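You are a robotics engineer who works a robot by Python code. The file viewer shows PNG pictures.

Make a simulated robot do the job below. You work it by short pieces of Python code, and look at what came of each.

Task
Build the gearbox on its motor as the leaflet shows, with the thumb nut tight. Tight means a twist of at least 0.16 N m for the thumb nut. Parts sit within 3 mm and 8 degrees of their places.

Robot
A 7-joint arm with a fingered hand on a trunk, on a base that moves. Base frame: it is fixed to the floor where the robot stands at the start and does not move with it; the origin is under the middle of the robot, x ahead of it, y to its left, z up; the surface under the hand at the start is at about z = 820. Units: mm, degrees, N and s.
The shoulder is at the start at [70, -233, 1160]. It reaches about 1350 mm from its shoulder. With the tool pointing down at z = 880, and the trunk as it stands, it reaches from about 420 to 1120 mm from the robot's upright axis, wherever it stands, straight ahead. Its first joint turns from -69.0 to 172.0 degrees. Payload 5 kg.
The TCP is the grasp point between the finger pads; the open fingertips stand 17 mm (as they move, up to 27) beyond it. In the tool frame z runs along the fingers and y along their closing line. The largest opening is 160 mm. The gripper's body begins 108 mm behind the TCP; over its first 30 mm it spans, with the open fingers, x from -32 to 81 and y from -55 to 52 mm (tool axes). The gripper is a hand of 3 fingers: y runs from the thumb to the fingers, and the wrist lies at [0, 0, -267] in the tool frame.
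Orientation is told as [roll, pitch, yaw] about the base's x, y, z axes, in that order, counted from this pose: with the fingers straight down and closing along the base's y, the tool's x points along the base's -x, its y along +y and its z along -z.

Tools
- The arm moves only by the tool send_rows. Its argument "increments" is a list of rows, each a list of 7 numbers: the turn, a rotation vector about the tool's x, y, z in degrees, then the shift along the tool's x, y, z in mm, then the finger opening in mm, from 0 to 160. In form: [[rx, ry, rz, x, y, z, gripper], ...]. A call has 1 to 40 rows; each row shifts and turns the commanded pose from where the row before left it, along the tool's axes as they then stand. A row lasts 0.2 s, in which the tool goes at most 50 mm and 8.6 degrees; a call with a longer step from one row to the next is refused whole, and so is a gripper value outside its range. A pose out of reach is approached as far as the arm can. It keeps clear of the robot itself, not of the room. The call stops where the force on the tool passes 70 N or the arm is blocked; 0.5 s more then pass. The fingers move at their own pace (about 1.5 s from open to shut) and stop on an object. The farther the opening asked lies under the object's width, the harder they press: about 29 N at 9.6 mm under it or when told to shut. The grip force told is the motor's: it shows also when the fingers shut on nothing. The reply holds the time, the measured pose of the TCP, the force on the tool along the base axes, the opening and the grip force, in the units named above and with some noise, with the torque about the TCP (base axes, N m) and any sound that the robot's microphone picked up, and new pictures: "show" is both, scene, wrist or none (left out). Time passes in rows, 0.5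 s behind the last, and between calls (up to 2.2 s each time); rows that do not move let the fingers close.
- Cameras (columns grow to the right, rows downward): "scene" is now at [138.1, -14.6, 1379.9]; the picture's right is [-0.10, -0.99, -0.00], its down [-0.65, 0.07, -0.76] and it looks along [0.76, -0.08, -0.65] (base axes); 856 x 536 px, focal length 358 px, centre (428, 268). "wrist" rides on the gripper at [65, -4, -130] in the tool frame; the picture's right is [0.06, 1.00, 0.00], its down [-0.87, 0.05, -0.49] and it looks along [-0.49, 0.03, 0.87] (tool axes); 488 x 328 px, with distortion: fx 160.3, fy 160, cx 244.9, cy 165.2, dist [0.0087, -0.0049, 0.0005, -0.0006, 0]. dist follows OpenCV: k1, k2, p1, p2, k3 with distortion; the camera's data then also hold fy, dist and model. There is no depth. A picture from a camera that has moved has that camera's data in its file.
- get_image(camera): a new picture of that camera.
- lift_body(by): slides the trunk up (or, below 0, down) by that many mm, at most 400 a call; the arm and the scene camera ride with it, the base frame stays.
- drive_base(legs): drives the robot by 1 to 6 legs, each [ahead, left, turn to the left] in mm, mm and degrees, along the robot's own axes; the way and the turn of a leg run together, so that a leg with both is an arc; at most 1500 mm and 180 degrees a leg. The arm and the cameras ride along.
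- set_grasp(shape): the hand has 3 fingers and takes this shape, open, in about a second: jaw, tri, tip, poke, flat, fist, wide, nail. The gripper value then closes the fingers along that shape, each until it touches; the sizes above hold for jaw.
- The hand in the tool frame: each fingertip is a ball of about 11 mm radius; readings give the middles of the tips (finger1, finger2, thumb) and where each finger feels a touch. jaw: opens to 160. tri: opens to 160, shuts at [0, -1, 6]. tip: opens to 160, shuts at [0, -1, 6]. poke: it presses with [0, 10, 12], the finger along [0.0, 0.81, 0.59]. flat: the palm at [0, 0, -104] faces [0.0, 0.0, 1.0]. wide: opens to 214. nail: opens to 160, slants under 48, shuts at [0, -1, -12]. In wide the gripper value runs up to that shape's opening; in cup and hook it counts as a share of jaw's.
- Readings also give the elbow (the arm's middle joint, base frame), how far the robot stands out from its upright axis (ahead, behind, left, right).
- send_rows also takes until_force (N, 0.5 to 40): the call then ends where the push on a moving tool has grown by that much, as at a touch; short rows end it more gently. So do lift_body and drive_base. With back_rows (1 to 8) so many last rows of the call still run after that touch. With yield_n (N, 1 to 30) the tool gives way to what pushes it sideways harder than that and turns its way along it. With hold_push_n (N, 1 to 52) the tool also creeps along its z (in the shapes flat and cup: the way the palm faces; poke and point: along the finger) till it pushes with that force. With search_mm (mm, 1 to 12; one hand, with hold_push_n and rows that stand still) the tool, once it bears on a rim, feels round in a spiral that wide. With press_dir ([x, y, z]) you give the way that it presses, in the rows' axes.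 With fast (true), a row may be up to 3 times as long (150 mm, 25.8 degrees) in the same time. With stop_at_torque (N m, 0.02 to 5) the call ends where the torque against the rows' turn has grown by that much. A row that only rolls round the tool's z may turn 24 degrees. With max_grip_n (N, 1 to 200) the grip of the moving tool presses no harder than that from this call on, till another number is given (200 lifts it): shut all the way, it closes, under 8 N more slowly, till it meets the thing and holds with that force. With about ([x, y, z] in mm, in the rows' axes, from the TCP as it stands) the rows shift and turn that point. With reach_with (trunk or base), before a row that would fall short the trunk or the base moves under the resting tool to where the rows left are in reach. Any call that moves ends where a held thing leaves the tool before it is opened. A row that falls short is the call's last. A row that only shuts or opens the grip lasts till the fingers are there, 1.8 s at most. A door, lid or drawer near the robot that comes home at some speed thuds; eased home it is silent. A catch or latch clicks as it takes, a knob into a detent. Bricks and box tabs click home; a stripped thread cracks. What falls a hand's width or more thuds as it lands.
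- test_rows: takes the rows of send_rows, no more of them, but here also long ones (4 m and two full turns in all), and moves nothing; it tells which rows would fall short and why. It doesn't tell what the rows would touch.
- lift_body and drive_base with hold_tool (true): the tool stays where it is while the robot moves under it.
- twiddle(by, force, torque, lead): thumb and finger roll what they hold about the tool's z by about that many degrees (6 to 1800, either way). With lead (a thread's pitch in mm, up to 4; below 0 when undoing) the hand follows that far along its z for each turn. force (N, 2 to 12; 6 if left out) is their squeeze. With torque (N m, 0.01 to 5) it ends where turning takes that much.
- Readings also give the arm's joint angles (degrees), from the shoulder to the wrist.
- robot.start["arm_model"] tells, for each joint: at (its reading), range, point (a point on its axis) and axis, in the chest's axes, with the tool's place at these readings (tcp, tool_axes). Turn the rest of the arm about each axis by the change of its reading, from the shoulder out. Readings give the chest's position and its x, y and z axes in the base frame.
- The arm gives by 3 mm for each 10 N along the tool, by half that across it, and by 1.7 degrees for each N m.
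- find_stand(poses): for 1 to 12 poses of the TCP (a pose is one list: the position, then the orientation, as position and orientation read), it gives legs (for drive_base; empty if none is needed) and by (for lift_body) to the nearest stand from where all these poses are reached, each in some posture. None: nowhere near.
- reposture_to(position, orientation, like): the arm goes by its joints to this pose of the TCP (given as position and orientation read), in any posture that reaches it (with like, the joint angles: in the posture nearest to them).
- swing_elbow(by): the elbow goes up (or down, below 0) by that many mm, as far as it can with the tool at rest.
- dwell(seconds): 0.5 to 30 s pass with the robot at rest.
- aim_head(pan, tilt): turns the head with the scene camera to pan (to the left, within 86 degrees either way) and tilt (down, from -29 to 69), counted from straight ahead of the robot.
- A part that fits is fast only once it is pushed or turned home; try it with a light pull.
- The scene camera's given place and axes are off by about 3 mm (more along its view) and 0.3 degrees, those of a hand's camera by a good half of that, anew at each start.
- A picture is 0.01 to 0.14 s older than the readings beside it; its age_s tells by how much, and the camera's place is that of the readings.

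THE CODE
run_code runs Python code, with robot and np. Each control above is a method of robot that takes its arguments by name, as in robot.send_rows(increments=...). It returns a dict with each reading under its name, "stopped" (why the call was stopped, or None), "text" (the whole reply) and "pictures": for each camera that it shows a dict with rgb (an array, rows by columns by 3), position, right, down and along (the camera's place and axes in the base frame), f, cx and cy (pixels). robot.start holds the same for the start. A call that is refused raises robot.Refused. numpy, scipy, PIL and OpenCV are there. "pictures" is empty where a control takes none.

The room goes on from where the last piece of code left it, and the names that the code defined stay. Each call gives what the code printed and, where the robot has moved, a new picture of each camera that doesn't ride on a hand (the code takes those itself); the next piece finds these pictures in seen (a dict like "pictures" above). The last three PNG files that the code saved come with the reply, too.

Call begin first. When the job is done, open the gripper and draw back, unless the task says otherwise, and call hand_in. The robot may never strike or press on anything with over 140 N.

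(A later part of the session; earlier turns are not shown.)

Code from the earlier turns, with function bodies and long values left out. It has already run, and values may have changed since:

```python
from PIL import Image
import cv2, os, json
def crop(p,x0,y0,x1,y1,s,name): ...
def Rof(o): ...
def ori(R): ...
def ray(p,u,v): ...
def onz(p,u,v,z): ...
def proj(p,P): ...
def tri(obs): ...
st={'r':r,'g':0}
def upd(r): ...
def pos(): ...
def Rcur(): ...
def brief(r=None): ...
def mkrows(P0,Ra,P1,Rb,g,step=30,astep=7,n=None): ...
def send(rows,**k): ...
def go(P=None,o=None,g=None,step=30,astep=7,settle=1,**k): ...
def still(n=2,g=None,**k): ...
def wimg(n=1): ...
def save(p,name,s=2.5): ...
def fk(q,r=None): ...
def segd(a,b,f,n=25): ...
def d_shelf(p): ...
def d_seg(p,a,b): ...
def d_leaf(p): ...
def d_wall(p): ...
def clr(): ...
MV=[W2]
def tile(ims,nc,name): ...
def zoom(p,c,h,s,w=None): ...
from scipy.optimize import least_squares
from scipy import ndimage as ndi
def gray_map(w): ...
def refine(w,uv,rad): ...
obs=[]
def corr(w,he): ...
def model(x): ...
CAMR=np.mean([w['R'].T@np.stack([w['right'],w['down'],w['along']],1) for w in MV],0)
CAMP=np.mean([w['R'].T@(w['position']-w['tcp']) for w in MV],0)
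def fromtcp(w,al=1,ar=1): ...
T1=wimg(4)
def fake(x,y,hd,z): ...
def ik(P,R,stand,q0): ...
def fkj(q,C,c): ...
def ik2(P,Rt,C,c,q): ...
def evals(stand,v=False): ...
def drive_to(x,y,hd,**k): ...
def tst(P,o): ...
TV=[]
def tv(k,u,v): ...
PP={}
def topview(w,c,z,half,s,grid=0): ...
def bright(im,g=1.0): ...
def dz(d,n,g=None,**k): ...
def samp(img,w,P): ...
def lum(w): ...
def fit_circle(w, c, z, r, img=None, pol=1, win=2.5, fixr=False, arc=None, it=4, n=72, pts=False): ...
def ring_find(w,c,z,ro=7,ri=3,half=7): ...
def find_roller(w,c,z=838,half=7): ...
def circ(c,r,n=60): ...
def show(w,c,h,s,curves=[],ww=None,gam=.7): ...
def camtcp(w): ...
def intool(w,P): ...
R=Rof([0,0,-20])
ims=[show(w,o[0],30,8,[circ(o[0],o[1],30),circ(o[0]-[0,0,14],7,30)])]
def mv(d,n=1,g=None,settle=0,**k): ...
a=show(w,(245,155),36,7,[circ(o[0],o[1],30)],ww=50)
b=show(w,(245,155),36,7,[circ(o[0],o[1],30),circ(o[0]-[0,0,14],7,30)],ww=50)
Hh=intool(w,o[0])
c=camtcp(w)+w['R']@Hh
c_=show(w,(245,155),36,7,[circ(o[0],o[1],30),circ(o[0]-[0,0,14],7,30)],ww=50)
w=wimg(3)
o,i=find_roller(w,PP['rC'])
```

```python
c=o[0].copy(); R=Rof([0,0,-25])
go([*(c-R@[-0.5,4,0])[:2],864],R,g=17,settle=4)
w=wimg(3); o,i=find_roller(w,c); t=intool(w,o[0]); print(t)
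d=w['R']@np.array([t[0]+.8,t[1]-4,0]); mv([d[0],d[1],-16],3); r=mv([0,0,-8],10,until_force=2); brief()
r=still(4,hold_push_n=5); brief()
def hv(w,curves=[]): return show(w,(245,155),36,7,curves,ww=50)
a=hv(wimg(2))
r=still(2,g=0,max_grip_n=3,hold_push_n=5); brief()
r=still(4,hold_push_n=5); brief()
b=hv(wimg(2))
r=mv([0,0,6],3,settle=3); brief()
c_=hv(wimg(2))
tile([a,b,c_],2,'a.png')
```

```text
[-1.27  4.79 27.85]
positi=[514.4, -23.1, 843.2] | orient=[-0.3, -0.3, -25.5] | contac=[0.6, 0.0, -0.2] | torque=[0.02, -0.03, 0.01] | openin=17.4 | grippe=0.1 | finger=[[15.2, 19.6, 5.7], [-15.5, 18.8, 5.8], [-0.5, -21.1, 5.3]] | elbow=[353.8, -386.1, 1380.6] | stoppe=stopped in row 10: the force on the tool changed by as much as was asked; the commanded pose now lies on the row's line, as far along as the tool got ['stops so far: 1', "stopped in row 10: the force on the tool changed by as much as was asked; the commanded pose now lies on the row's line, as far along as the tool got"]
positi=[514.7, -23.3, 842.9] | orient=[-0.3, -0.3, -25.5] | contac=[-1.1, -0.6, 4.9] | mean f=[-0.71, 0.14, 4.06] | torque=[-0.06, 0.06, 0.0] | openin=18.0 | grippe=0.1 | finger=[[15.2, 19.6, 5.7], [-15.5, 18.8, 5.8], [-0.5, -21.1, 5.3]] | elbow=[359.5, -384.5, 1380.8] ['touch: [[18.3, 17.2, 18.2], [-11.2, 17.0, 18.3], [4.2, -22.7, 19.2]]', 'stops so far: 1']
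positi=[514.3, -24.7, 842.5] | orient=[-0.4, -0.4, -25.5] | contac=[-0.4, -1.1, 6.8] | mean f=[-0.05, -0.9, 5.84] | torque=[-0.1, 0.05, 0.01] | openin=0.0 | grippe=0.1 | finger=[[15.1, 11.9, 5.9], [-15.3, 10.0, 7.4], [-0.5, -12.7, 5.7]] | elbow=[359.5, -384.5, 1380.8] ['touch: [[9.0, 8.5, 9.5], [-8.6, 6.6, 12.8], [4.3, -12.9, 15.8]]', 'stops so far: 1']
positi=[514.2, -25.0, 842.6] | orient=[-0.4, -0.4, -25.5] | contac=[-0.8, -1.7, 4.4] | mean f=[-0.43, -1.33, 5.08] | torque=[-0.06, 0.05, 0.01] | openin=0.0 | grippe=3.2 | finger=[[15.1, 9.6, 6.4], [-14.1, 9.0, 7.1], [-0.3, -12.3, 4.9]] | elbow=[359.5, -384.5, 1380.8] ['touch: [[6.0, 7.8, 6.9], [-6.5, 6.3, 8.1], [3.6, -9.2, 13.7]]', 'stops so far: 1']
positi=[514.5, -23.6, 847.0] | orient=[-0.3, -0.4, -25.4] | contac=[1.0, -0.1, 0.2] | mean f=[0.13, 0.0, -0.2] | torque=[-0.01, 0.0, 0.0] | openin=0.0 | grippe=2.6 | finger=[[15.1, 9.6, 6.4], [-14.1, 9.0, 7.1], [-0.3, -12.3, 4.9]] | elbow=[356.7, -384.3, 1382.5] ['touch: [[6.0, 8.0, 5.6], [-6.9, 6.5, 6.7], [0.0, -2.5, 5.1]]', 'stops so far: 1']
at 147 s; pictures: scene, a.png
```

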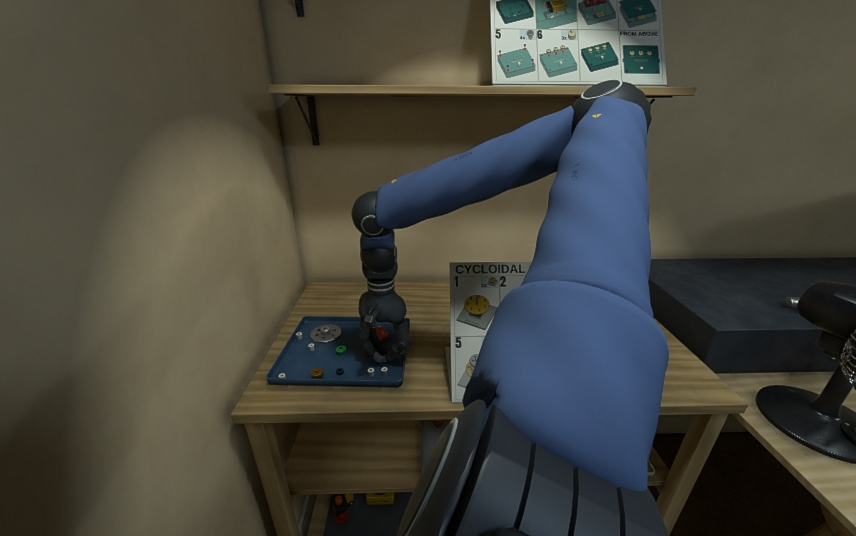

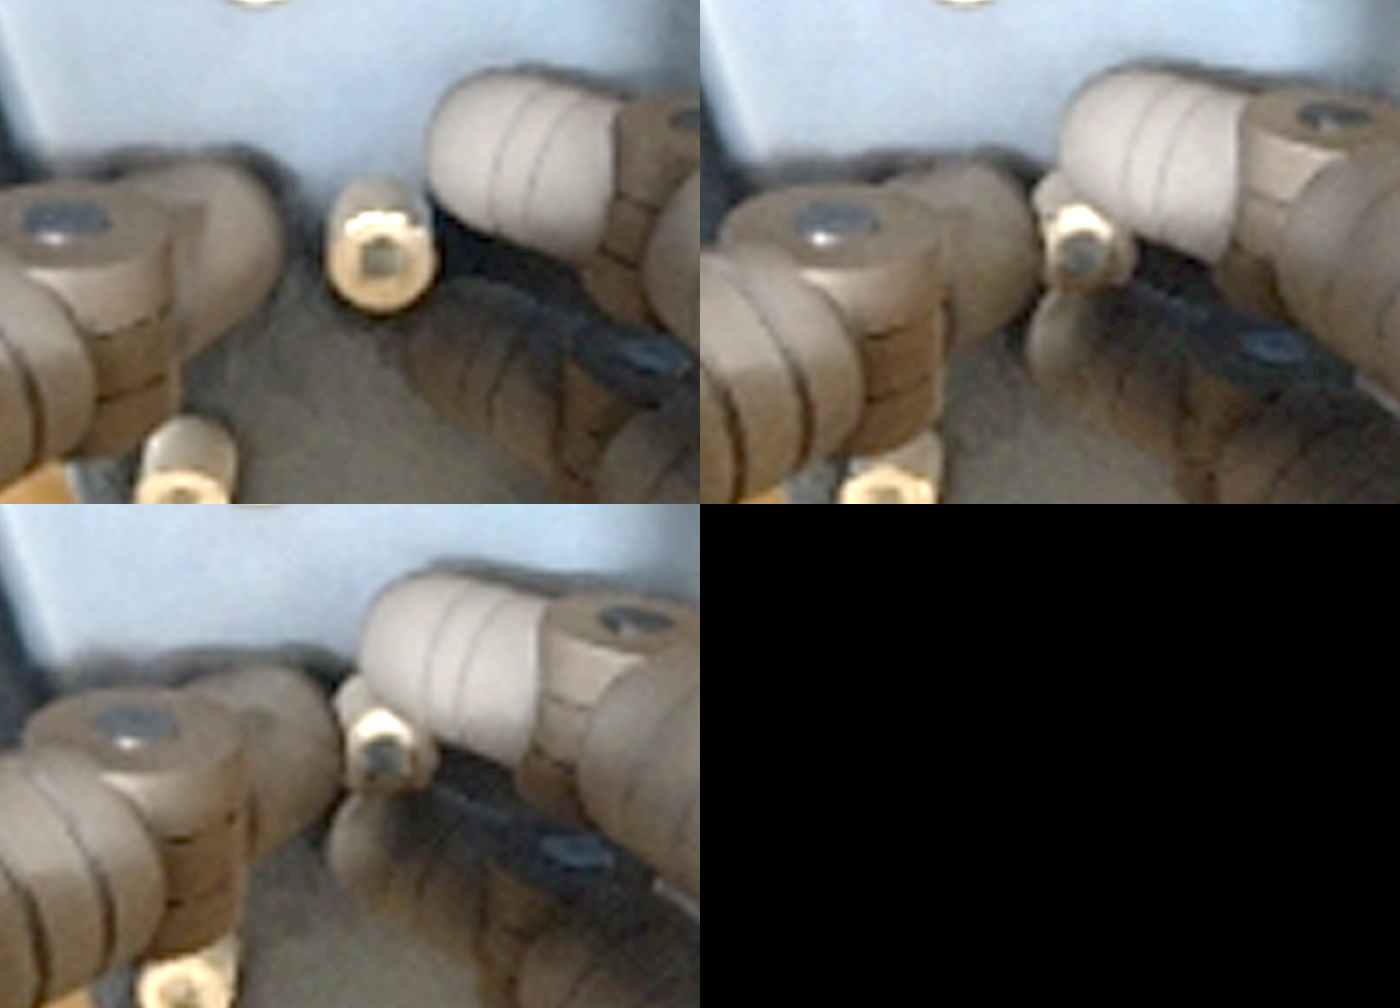

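```python
r=mv([0,0,6],3,settle=1); brief(); ims=[hv(wimg(2))]
for k in range(3):
    upd(robot.dwell(seconds=5)); brief(); ims.append(hv(wimg(2)))
tile(ims,2,'a.png')
```

```text
positi=[514.3, -24.2, 852.5] | orient=[-0.3, -0.4, -25.4] | contac=[0.5, 0.4, 0.0] | torque=[-0.02, 0.01, 0.0] | openin=0.0 | grippe=2.8 | finger=[[15.1, 9.6, 6.4], [-14.1, 9.0, 7.1], [-0.3, -12.3, 4.9]] | elbow=[354.0, -383.6, 1383.7] ['touch: [[6.1, 8.4, 6.6], [-7.0, 5.6, 5.4], [-0.6, -2.3, 5.2]]', 'stops so far: 1']
positi=[514.3, -24.2, 852.5] | orient=[-0.3, -0.4, -25.4] | contac=[-0.9, 0.8, -0.3] | mean f=[0.09, 0.05, -0.03] | torque=[-0.01, -0.06, 0.04] | openin=0.0 | grippe=2.6 | finger=[[15.1, 9.6, 6.4], [-14.1, 9.0, 7.1], [-0.3, -12.3, 4.9]] | elbow=[354.0, -383.6, 1383.7] ['touch: [[6.4, 8.3, 5.4], [-7.3, 6.2, 6.5], [0.6, -1.7, 5.3]]', 'stops so far: 1']
positi=[514.3, -24.2, 852.5] | orient=[-0.3, -0.4, -25.4] | contac=[0.0, -0.5, -0.3] | mean f=[0.08, -0.04, 0.02] | torque=[-0.01, -0.02, 0.03] | openin=0.0 | grippe=2.8 | finger=[[15.1, 9.6, 6.4], [-14.1, 9.0, 7.1], [-0.3, -12.3, 4.9]] | elbow=[354.0, -383.6, 1383.7] ['touch: [[6.6, 7.9, 6.2], [-6.6, 5.4, 6.1], [0.0, -1.7, 5.9]]', 'stops so far: 1']
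positi=[514.3, -24.3, 852.5] | orient=[-0.3, -0.4, -25.4] | contac=[-0.7, 0.2, 0.3] | mean f=[-0.04, 0.13, 0.14] | torque=[0.01, 0.0, 0.04] | openin=0.0 | grippe=3.1 | finger=[[15.1, 9.6, 6.4], [-14.1, 9.0, 7.1], [-0.3, -12.3, 4.9]] | elbow=[354.0, -383.6, 1383.7] ['touch: [[6.6, 8.0, 5.9], [-6.4, 6.4, 6.1], [-0.1, -2.0, 5.0]]', 'stops so far: 1']
at 162 s; pictures: scene, a.png
```

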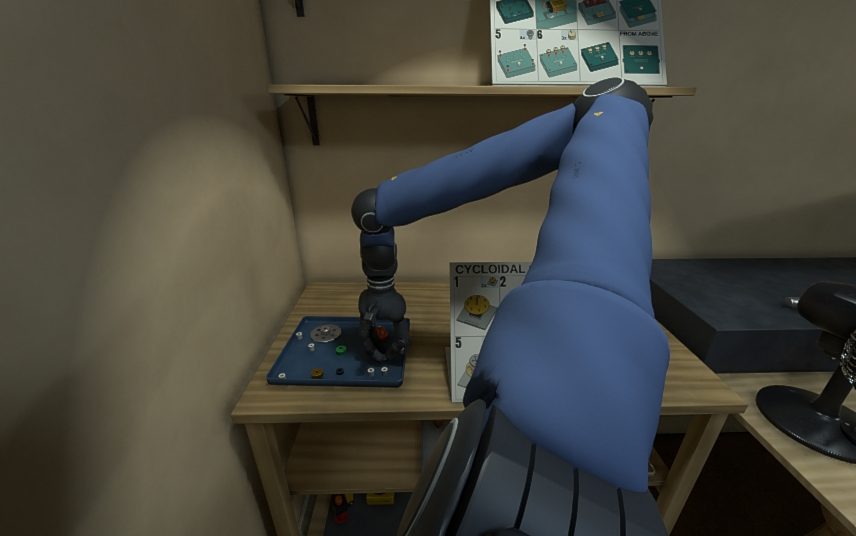

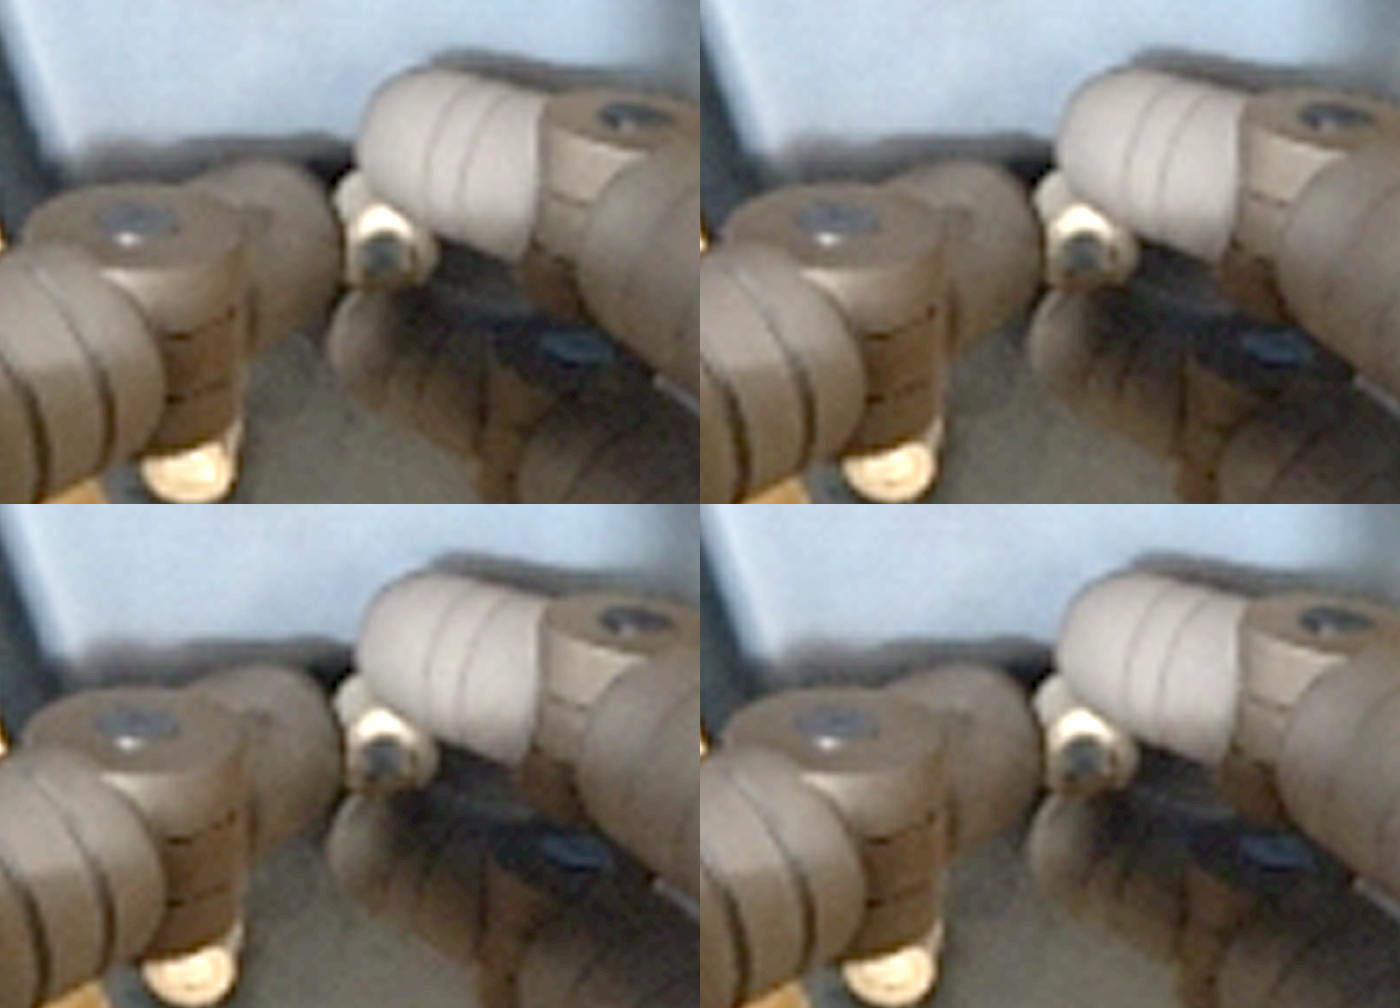

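```python
U_,_,V_=np.linalg.svd(CAMR); CAMR=U_@V_
def toolcam(w):
    q=dict(w); q['position']=CAMP.copy(); q['right'],q['down'],q['along']=CAMR.T; return q
def fixR(w):
    A=np.stack([w['right'],w['down'],w['along']],1); U,_,Vt=np.linalg.svd(A); w['R']=U@Vt@CAMR.T; return w
_wimg=wimg
def wimg(n=3): return fixR(_wimg(n))
w=wimg(6); t=toolcam(w)
i=fit_circle(t,[0,4.5],4.3,3.2,pol=-1,win=2); print(i)
ims=[show(t,i[0],16,20,[circ(i[0],i[1],24),circ(i[0],7,40),circ(i[0]+[0,0,14],7,40)])]
def yel(w):
    f=w['f32']; return (f[...,1]-f[...,2])/(f[...,0]+f[...,1]+6)
PE=[]
for w in MV[1:]:
    o=fit_circle(w,[710,-458.6],895,58,img=yel(w),win=5,pts=True,n=120); print(o[:4])
ims.append(show(w,o[0],64,5,[np.c_[o[4],np.full(len(o[4]),895)]]))
tile(ims,2,'a.png')
```

```text
(array([0.22, 4.63, 4.3 ]), np.float64(4.021402927674226), np.float64(0.10190308917848956), np.float64(0.4583333333333333))
(array([ 709.97, -459.78,  895.  ]), np.float64(60.162490475533154), np.float64(0.2144558384221682), np.float64(0.9083333333333333))
(array([ 710.19, -458.28,  895.  ]), np.float64(59.7438187983266), np.float64(0.18283889023197375), np.float64(0.9166666666666666))
(array([ 710.24, -457.2 ,  895.  ]), np.float64(59.66519950326689), np.float64(0.2163094170809785), np.float64(0.875))
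(array([ 711.34, -460.04,  895.  ]), np.float64(61.17477044346707), np.float64(0.17843315823264305), np.float64(0.725))
(array([ 710.05, -460.15,  895.  ]), np.float64(59.851991690742736), np.float64(0.29421783437879867), np.float64(0.9166666666666666))
(array([ 710.97, -458.51,  895.  ]), np.float64(60.71531083162446), np.float64(0.3446774620684039), np.float64(0.9166666666666666))
(array([ 709.28, -457.92,  895.  ]), np.float64(60.21426477982359), np.float64(0.2036125872174992), np.float64(0.975))
(array([ 709.42, -457.64,  895.  ]), np.float64(60.434052260482346), np.float64(0.20066497131075067), np.float64(0.9083333333333333))
at 162 s; pictures: a.png
```

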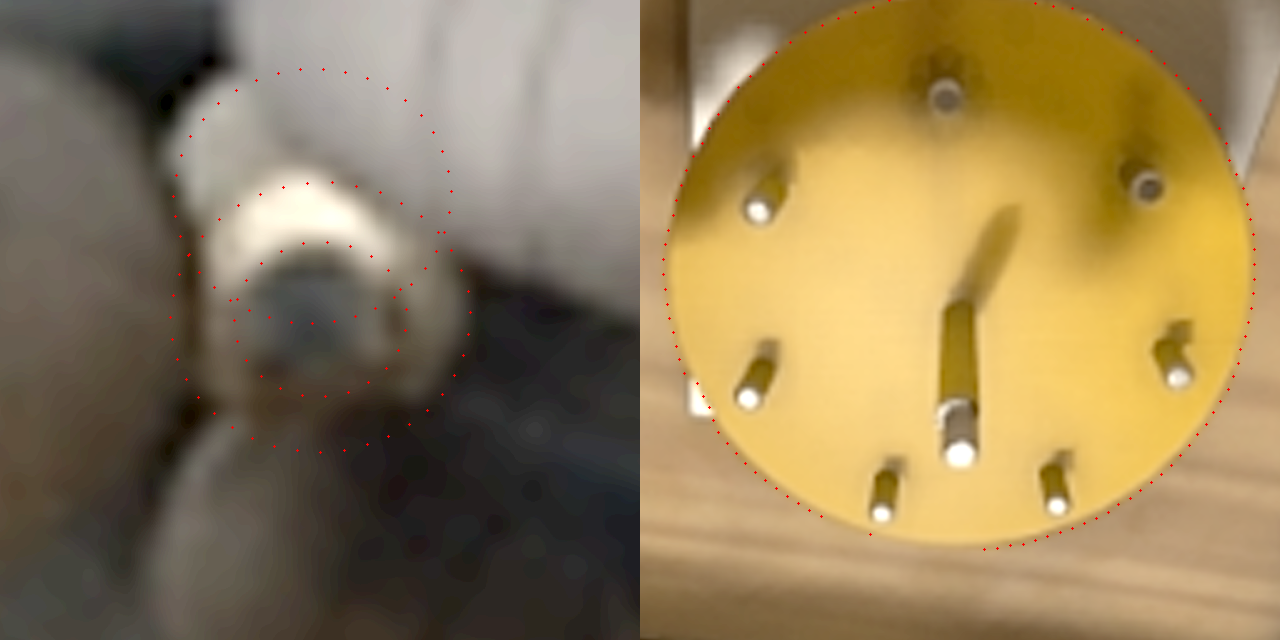

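```python
MC=np.array([710.1,-458.7]); PA=6.56+np.arange(7)*360/7; PR=44.3; ZP=895.
def pin(k,z=907.): return np.array([MC[0]+PR*np.cos(np.radians(PA[k])),MC[1]+PR*np.sin(np.radians(PA[k])),z])
def yawnow():
    y=st['r']['orientation'][2]; q7=st['r']['joint angles'][6]
    return y+360*round(((65-q7)-y)/360)
def path(wps,step=25,astep=7,g=None,settle=2,**k):
    # wps: (P,yaw) ; yaw is unwrapped, tool straight down
    g=st['g'] if g is None else g; P=pos(); R=Rcur(); y=yawnow(); rows=[]
    for P1,y1 in wps:
        P1=np.array(P1,float); y1=y if y1 is None else y1; m=int(abs(y1-y)//120)+1; Pa=P.copy(); ya=y
        for j in range(1,m+1):
            Pj=Pa+(P1-Pa)*j/m; Rj=Rof([0,0,ya+(y1-ya)*j/m]); rows+=mkrows(P,R,Pj,Rj,g,step,astep); P,R=Pj,Rj
        y=y1
    rows+=[[0,0,0,0,0,0,float(g)]]*settle
    while rows:
        r=send(rows[:40],**k); rows=rows[40:]
        if r['stopped'] or 'out of reach' in r['text']: print('STOPPED',r['text']); raise RuntimeError('stopped')
    return r
def to_motor(P,yaw,z=972):
    p=pos(); y0=yawnow()
    path([([p[0],p[1],max(p[2],885)],None)],step=12,settle=0)
    path([([max(p[0],560),min(p[1],60),930],None),([660,-80,z],y0+(yaw-y0)*.3),([700,-250,z],y0+(yaw-y0)*.7),([P[0],P[1],z],yaw)])
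HR=np.array([0.3,4.4,18.3])
k=1; yaw=PA[k]-90+38; R=Rof([0,0,yaw]); T=pin(k,918)-R@HR
to_motor(T,yaw); clr(); path([(T,yaw)],step=10); brief(); clr()
w=wimg(4)
Image.fromarray(show(w,(245,150),85,6,[circ([*MC,ZP],60,90),np.array([pin(j) for j in range(7)])],ww=120)).save('a.png')
```

```text
clear(axis) shelf 100/107 leaf 285/246 wall 629/629 q [20.4, 127.1, -66.8, 76.1, -56.5, 42.1, 27.2]
positi=[733.1, -426.8, 936.2] | orient=[0.4, 0.2, 6.0] | contac=[0.0, 0.8, -0.1] | mean f=[0.08, -0.08, -0.42] | torque=[0.02, 0.01, -0.04] | openin=0.0 | grippe=3.0 | finger=[[15.1, 9.6, 6.4], [-14.1, 9.0, 7.1], [-0.3, -12.3, 4.9]] | elbow=[297.2, -411.7, 1440.2] ['touch: [[6.1, 7.5, 6.4], [-7.5, 6.6, 6.1], [0.1, -1.0, 4.5]]', 'stops so far: 1']
clear(axis) shelf 129/142 leaf 259/239 wall 637/637 q [22.1, 125.1, -68.9, 76.2, -55.3, 40.8, 27.7]
at 170 s; pictures: scene, a.png
```

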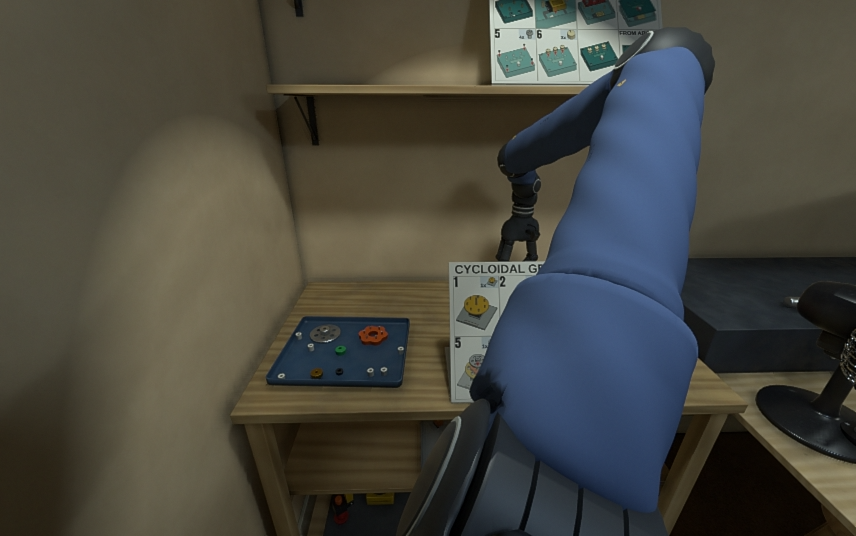

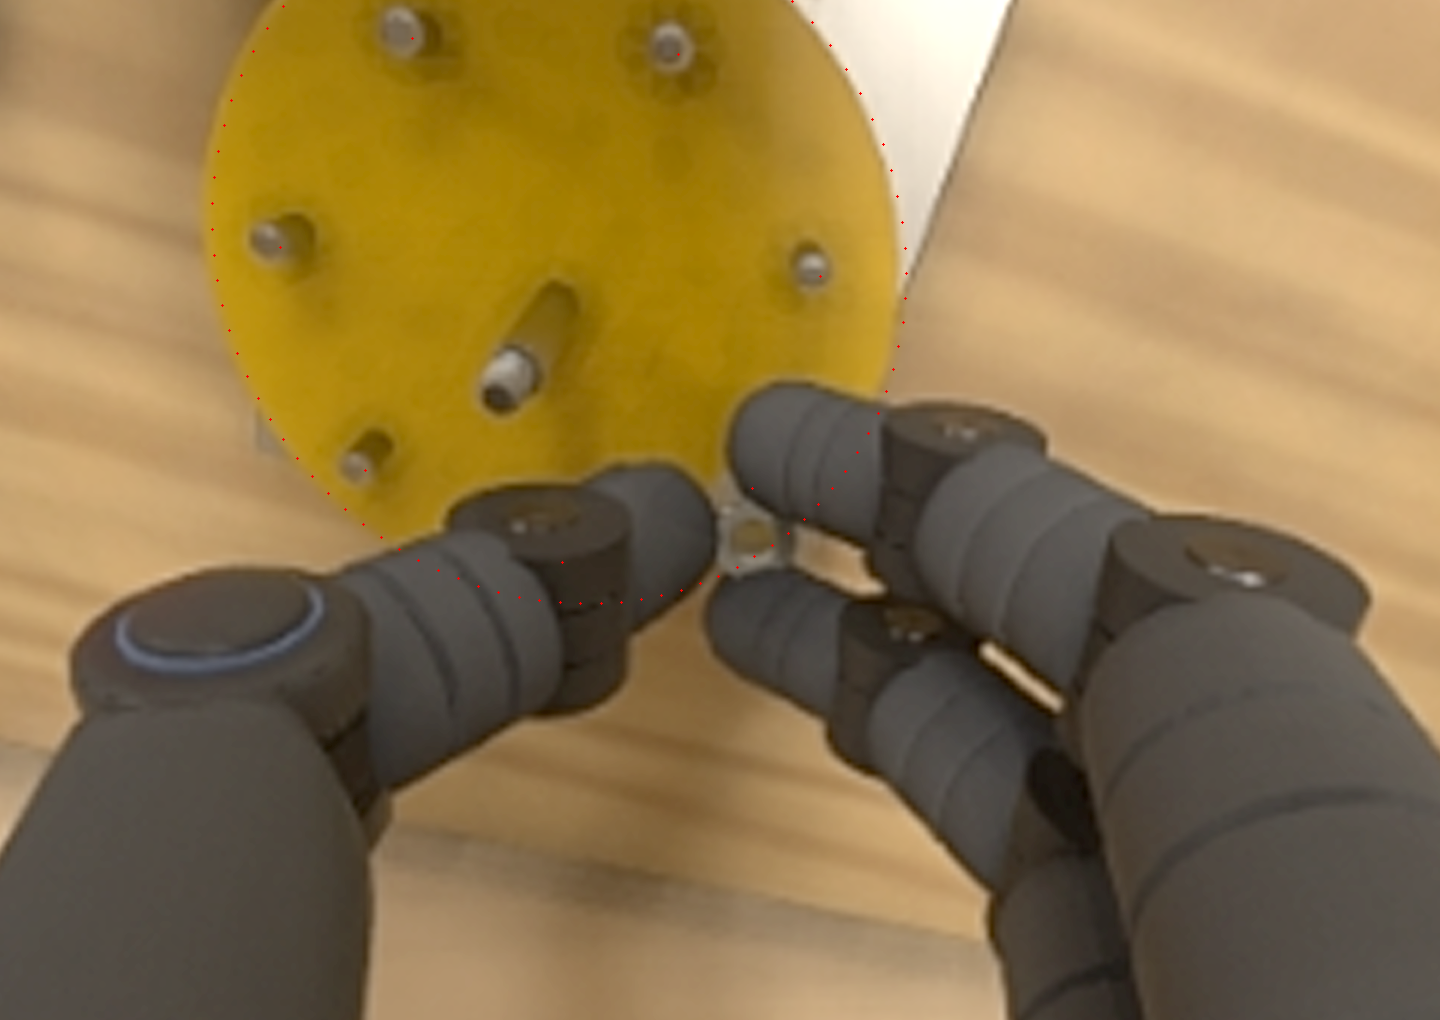

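```python
def plate_edges(w,c,r,z,win=3.0,n=180):
    th=np.linspace(0,2*np.pi,n,endpoint=False); d=np.stack([np.cos(th),np.sin(th)],1); rr=r+np.arange(-win-1.5,win+1.51,.1)
    P=np.concatenate([np.array(c[:2])+d[:,None,:]*rr[None,:,None],np.full((n,len(rr),1),z)],2)
    uv=proj(w,P.reshape(-1,3)); ins=((uv[:,0]>1)&(uv[:,0]<486)&(uv[:,1]>1)&(uv[:,1]<326)).reshape(n,-1).all(1)
    v=np.stack([ndi.map_coordinates(w['f32'][...,k],[uv[:,1],uv[:,0]],order=3,mode='nearest').reshape(n,-1) for k in range(3)],2)
    y=(v[...,1]-v[...,2])/(v[...,0]+v[...,1]+6)
    g=np.linalg.norm(ndi.gaussian_filter1d(v,3,axis=1,order=1,mode='nearest'),axis=2); out=[]
    for i in range(n):
        if not ins[i]: continue
        j=15+g[i,15:-15].argmax()
        if j<=15 or j>=len(rr)-16: continue
        if y[i,j-15]>0.24 and y[i,j+15]<y[i,j-15]-0.08 and y[i,j+15]<0.26 and v[i,j+15].mean()>25:
            out.append(proj(w,P[i,j]))
    return np.array(out)
def onz_many(w,uv,z):
    K=np.array([[w['f'],0,w['cx']],[0,w['fy'],w['cy']],[0,0,1]]); x=cv2.undistortPoints(np.array(uv,float).reshape(-1,1,2),K,np.array(w['dist'],float))[:,0]
    d=w['along']+x[:,:1]*w['right']+x[:,1:]*w['down']; return w['position']+d*((z-w['position'][2])/d[:,2:3])
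ED=[None]+[plate_edges(w_,MC,59.5,ZP) for w_ in MV[1:]]; print([len(e) for e in ED[1:]])
def res(x):
    M=model(x); out=[]; tt=x[8:].reshape(8,3)
    for k,i,uv in obs: out.append((proj(MV[k],M[i]+tt[k-1])-uv)/.25)
    for k in range(1,9):
        E=onz_many(MV[k],ED[k],x[6]+tt[k-1,2]); out.append((np.linalg.norm(E[:,:2]-x[:2]-tt[k-1,:2],axis=1)-x[7])/.5)
    return np.concatenate(out+[x[8:]/.6])
s=least_squares(res,[710,-458.7,44.3,6.56,907,947.5,895,59.5]+[0]*24,loss='soft_l1'); print(s.x[:8]); print(s.x[8:].reshape(8,3)); print(np.std(s.fun[:128])*.25,np.std(s.fun[128:-24])*.5)
MX=s.x[:8].copy()
```

```text
[145, 128, 126, 80, 143, 131, 110, 100]
[ 710.13 -458.86   44.15    6.59  907.6   947.94  894.64   59.89]
[[-0.27 -0.37  0.35]
 [ 0.08  0.03 -0.52]
 [-0.17  1.19  0.16]
 [-0.01 -0.8  -0.16]
 [-0.05 -0.44 -0.21]
 [ 0.49 -0.35  0.61]
 [-0.28  0.4  -0.29]
 [ 0.3   1.47  0.11]]
0.3383737435877827 0.27038910886350037
at 170 s; pictures: none, as the robot has not moved
```

```python
MC=MX[:2].copy(); PR=44.1; PA=MX[3]+np.arange(7)*360/7; ZP=MX[6]; RP=MX[7]
def motor_fit(w,t0=(0,0,0),v=False):
    t=np.array(t0,float)
    for win in (4,2):
        e=plate_edges(w,MC+t[:2],RP,ZP+t[2],win=win)
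        def f(t):
            E=onz_many(w,e,ZP+t[2]); return np.r_[(np.linalg.norm(E[:,:2]-MC-t[:2],axis=1)-RP)/.4,t[2]/.4,t[:2]/3]
        s=least_squares(f,t,loss='cauchy'); t=s.x
    if v: print('motor_fit',t,len(e),'res %.2f'%(np.median(np.abs(s.fun))*.4))
    return t
def mshow(w,t,extra=[],s=4):
    return show(w,(245,130),95,s,[circ(np.r_[MC,ZP]+t,RP,90),np.array([pin(j,ZP+13)+t for j in range(7)]+[np.r_[MC,ZP+53.3]+t])]+extra,ww=105)
def align(target,H,zgap,n=3,tol=.35):
    # bring tool point H over target (motor frame), zgap above it
    for it in range(n+1):
        w=wimg(3); t=motor_fit(w,v=True); cur=camtcp(w)+w['R']@H-t; d=np.array(target)+[0,0,zgap]-cur; print('  err',d)
        if (np.linalg.norm(d[:2])<tol and abs(d[2])<1) or it==n: break
        mv(d,max(1,int(np.ceil(np.linalg.norm(d)/5))),settle=2)
    return w,t,d
w,t,d=align(pin(k,ZP+13),HR,3)
brief(); Image.fromarray(mshow(w,t,s=6)).save('a.png')
```

```text
motor_fit [-0.91 -1.2   0.48] 117 res 0.11
  err [ 0.71 -0.07 -8.57]
motor_fit [-1.13 -0.96 -0.14] 108 res 0.11
  err [-0.01  0.45  0.44]
motor_fit [-0.21 -0.84 -0.23] 112 res 0.10
  err [ 0.81 -0.82  0.26]
motor_fit [ 0.89 -0.47 -0.31] 110 res 0.11
  err [-0.52  0.47 -0.05]
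positi=[736.1, -426.4, 929.0] | orient=[0.3, 0.2, 6.0] | contac=[-0.2, 0.2, 0.2] | mean f=[0.17, -0.08, 0.06] | torque=[-0.02, 0.0, 0.04] | openin=0.0 | grippe=2.8 | finger=[[15.1, 9.6, 6.4], [-14.1, 9.0, 7.1], [-0.3, -12.3, 4.9]] | elbow=[298.9, -411.5, 1436.6] ['touch: [[5.2, 7.9, 5.6], [-6.7, 7.0, 6.5], [0.1, -1.1, 4.5]]', 'stops so far: 1']
at 173 s; pictures: scene, a.png
```

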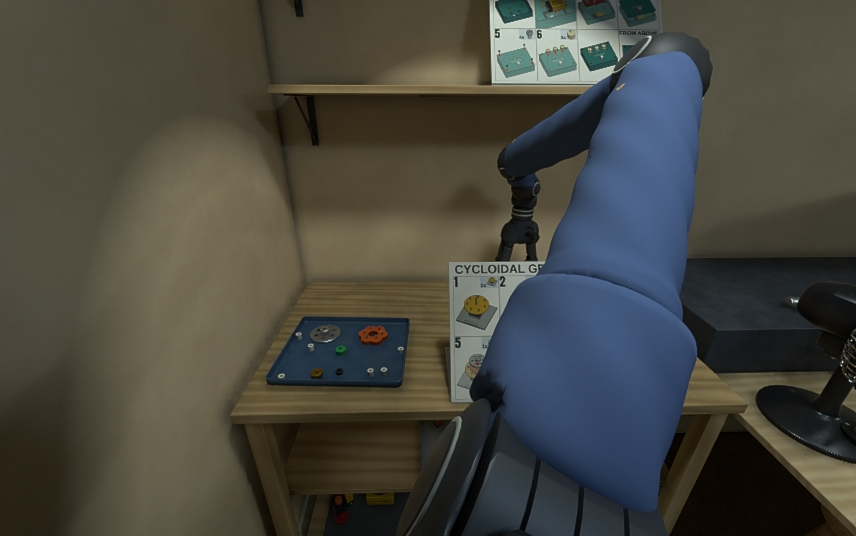

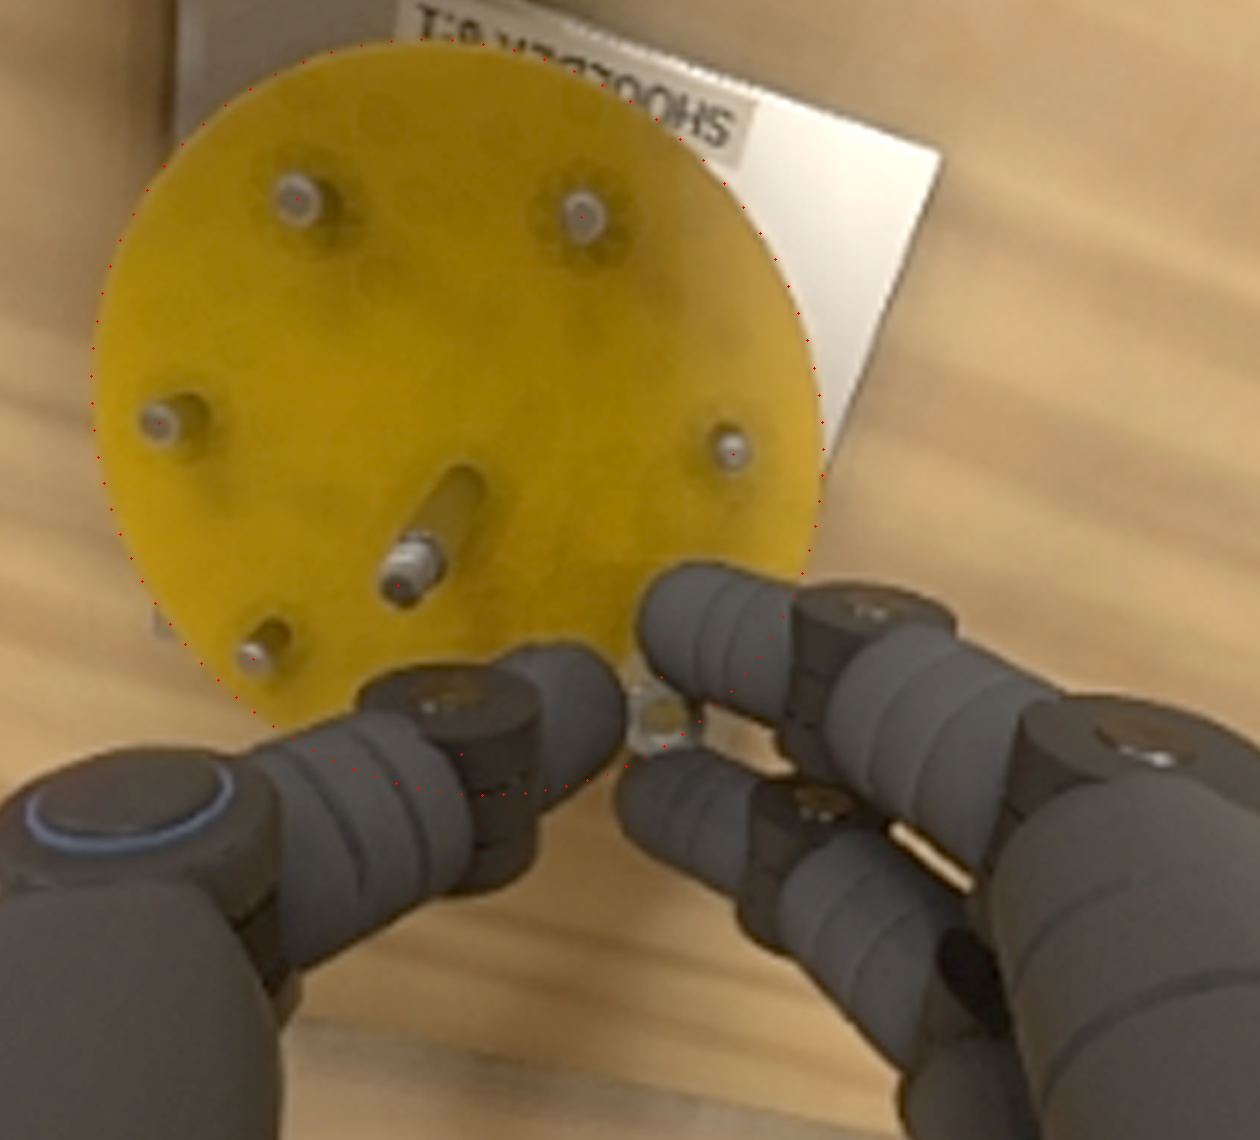

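```python
def where(H,v=False):
    w=wimg(3); t=motor_fit(w,v=v); return w,t,camtcp(w)+w['R']@H-t
mv([-0.3,0.3,0],1,settle=1)
r=mv([0,0,-8],10,until_force=2); still(2); brief()
w,t,cur=where(HR); print(cur-pin(k,ZP)); Image.fromarray(hv(w)).save('a.png')
```

```text
positi=[734.5, -426.9, 921.0] | orient=[0.3, 0.2, 6.0] | contac=[-0.6, 0.8, -0.1] | mean f=[-0.1, 0.81, -0.29] | torque=[0.03, 0.01, 0.03] | openin=0.0 | grippe=3.4 | finger=[[15.1, 9.6, 6.4], [-14.1, 9.0, 7.1], [-0.3, -12.3, 4.9]] | elbow=[300.9, -414.1, 1434.1] ['touch: [[6.0, 7.9, 5.4], [-8.0, 5.7, 6.3], [0.2, -1.5, 4.6]]', 'stops so far: 1']
[ 0.11 -0.54  8.36]
at 176 s; pictures: scene, a.png
```

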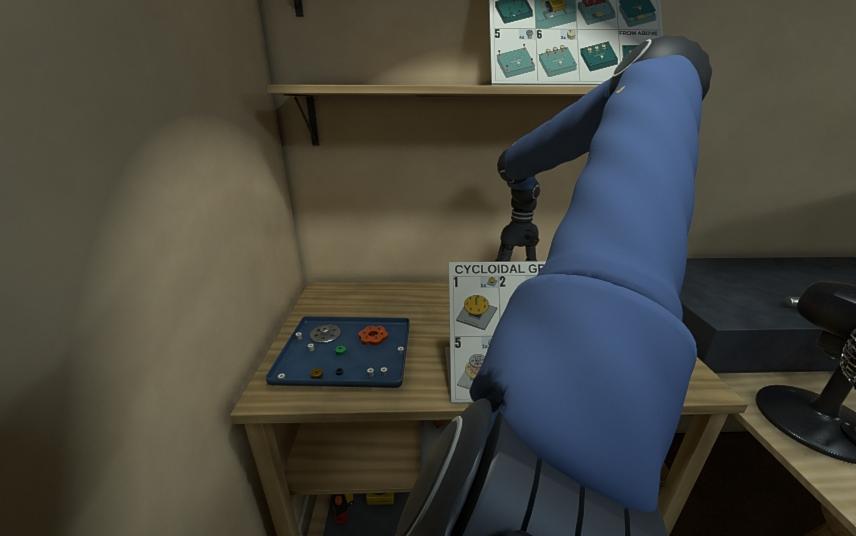

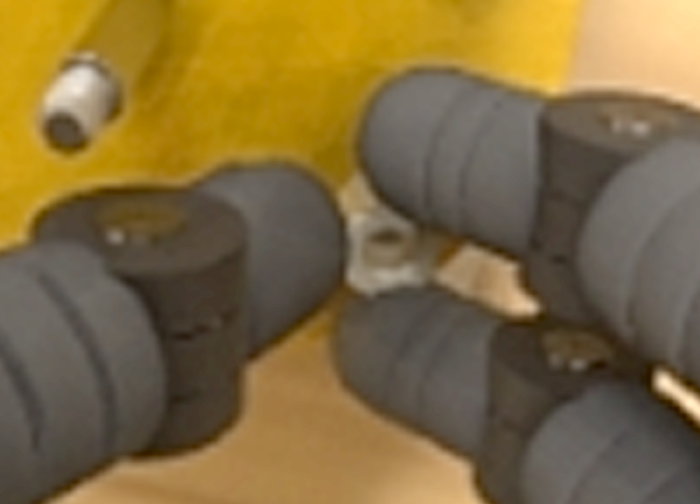

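```python
r=mv([0,0,-10],10,until_force=2); still(2); brief()
w,t,cur=where(HR); print(cur-pin(k,ZP)); a=hv(w)
still(4,g=14); brief(); b=hv(wimg(2))
mv([0,0,20],4); mv([0,0,20],2,g=40,settle=2); brief()
w,t,cur=where(HR); tile([a,b],2,'a.png'); Image.fromarray(mshow(w,t,[circ(pin(k,ZP+14)+t,7,20)],s=5)).save('b.png')
```

```text
positi=[733.8, -427.2, 915.7] | orient=[0.3, 0.2, 6.0] | contac=[1.4, 0.1, 0.4] | mean f=[-0.06, 0.37, 0.3] | torque=[-0.01, 0.0, -0.04] | openin=0.0 | grippe=3.0 | finger=[[15.1, 9.6, 6.4], [-14.1, 9.0, 7.1], [-0.2, -10.9, 5.3]] | elbow=[303.0, -417.0, 1427.2] ['touch: [[6.1, 7.2, 5.9], [-7.0, 6.9, 6.3], [-0.6, -2.7, 8.2]]', 'stops so far: 1']
[ 0.1  -0.56  2.08]
positi=[733.8, -427.2, 915.6] | orient=[0.3, 0.2, 6.0] | contac=[0.0, -1.7, 0.2] | mean f=[0.12, 0.18, 0.36] | torque=[0.02, 0.02, -0.01] | openin=16.0 | grippe=0.0 | finger=[[14.9, 18.7, 6.2], [-14.6, 16.5, 5.9], [-0.4, -19.5, 3.4]] | elbow=[303.1, -414.2, 1431.9] ['stops so far: 1']
positi=[735.7, -427.2, 953.5] | orient=[0.4, 0.2, 6.0] | contac=[0.0, -0.4, -0.7] | mean f=[-0.14, 0.17, -0.02] | torque=[-0.01, -0.03, 0.02] | openin=41.3 | grippe=0.0 | finger=[[14.7, 30.0, 6.5], [-15.0, 30.1, 5.5], [0.1, -32.8, 5.0]] | elbow=[296.3, -406.1, 1452.9] ['stops so far: 1']
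at 182 s; pictures: scene, a.png, b.png
```

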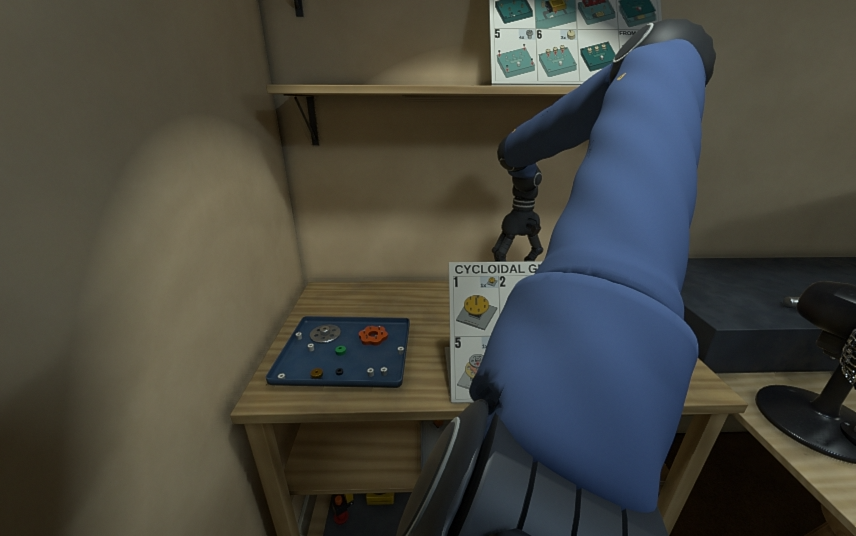

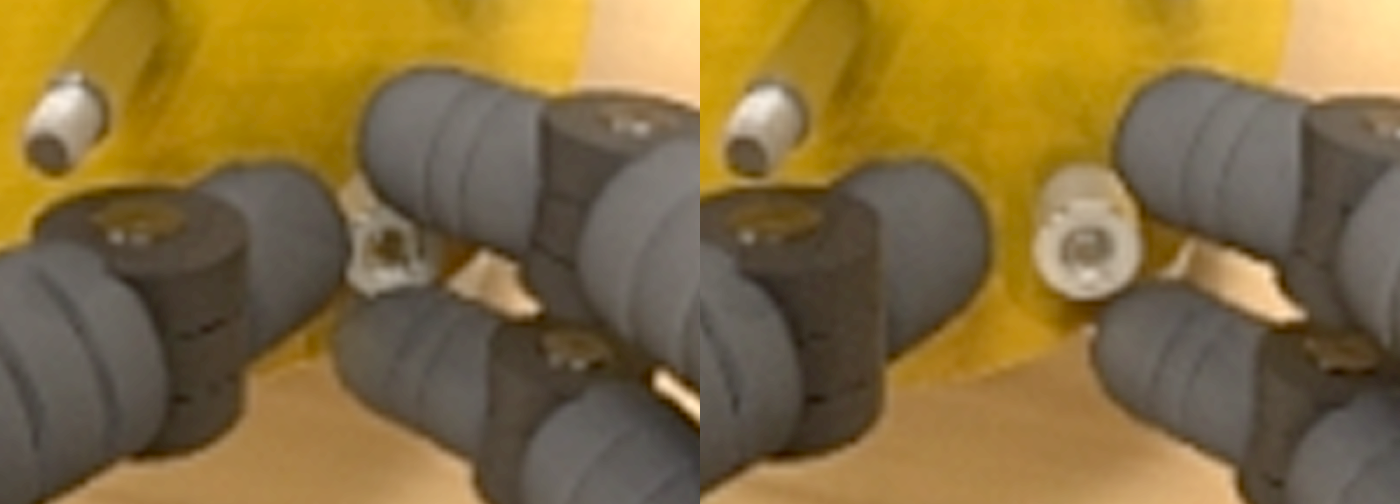

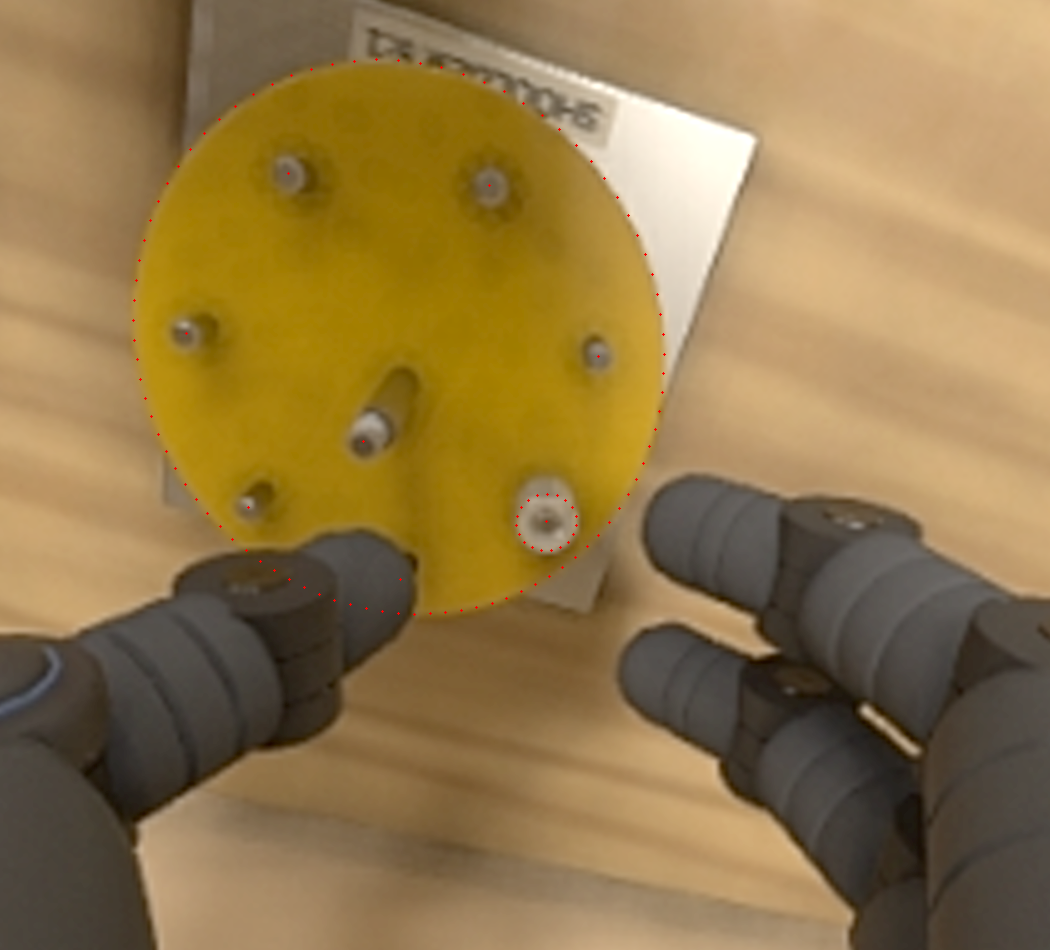

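```python
cor={'fr':[(2,164,668),(3,1322,652)],'fl':[(1,1774,6),(2,757,737),(3,1900,723)],'br':[(3,1353,993)],'bl':[(1,1595,440),(2,617,1022)]}
for n,l in cor.items():
    o=[tv(*x) for x in l]
    if n=='br': o.append((T1,733/3,418/3))
    print(n,tri(o))
ims=[]
for kk in (2,3):
    im=topview(TV[kk],[570,75],841,190,2.4,50); ims.append(bright(im))
tile(ims,2,'a.png')
```

```text
fr (array([425.03, -52.14, 841.37]), [array([0.06, 0.1 ]), array([-0.02, -0.08])])
fl (array([474.58, 241.35, 842.92]), [array([-1.03,  0.99]), array([-0.08, -0.42]), array([ 1.05, -0.02])])
br (array([672.43, -94.21, 842.91]), [array([1.14, 0.72]), array([-1.05, -0.88])])
bl (array([726.14, 204.73, 839.67]), [array([-1.31, -0.31]), array([1.13, 0.33])])
at 182 s; pictures: a.png
```

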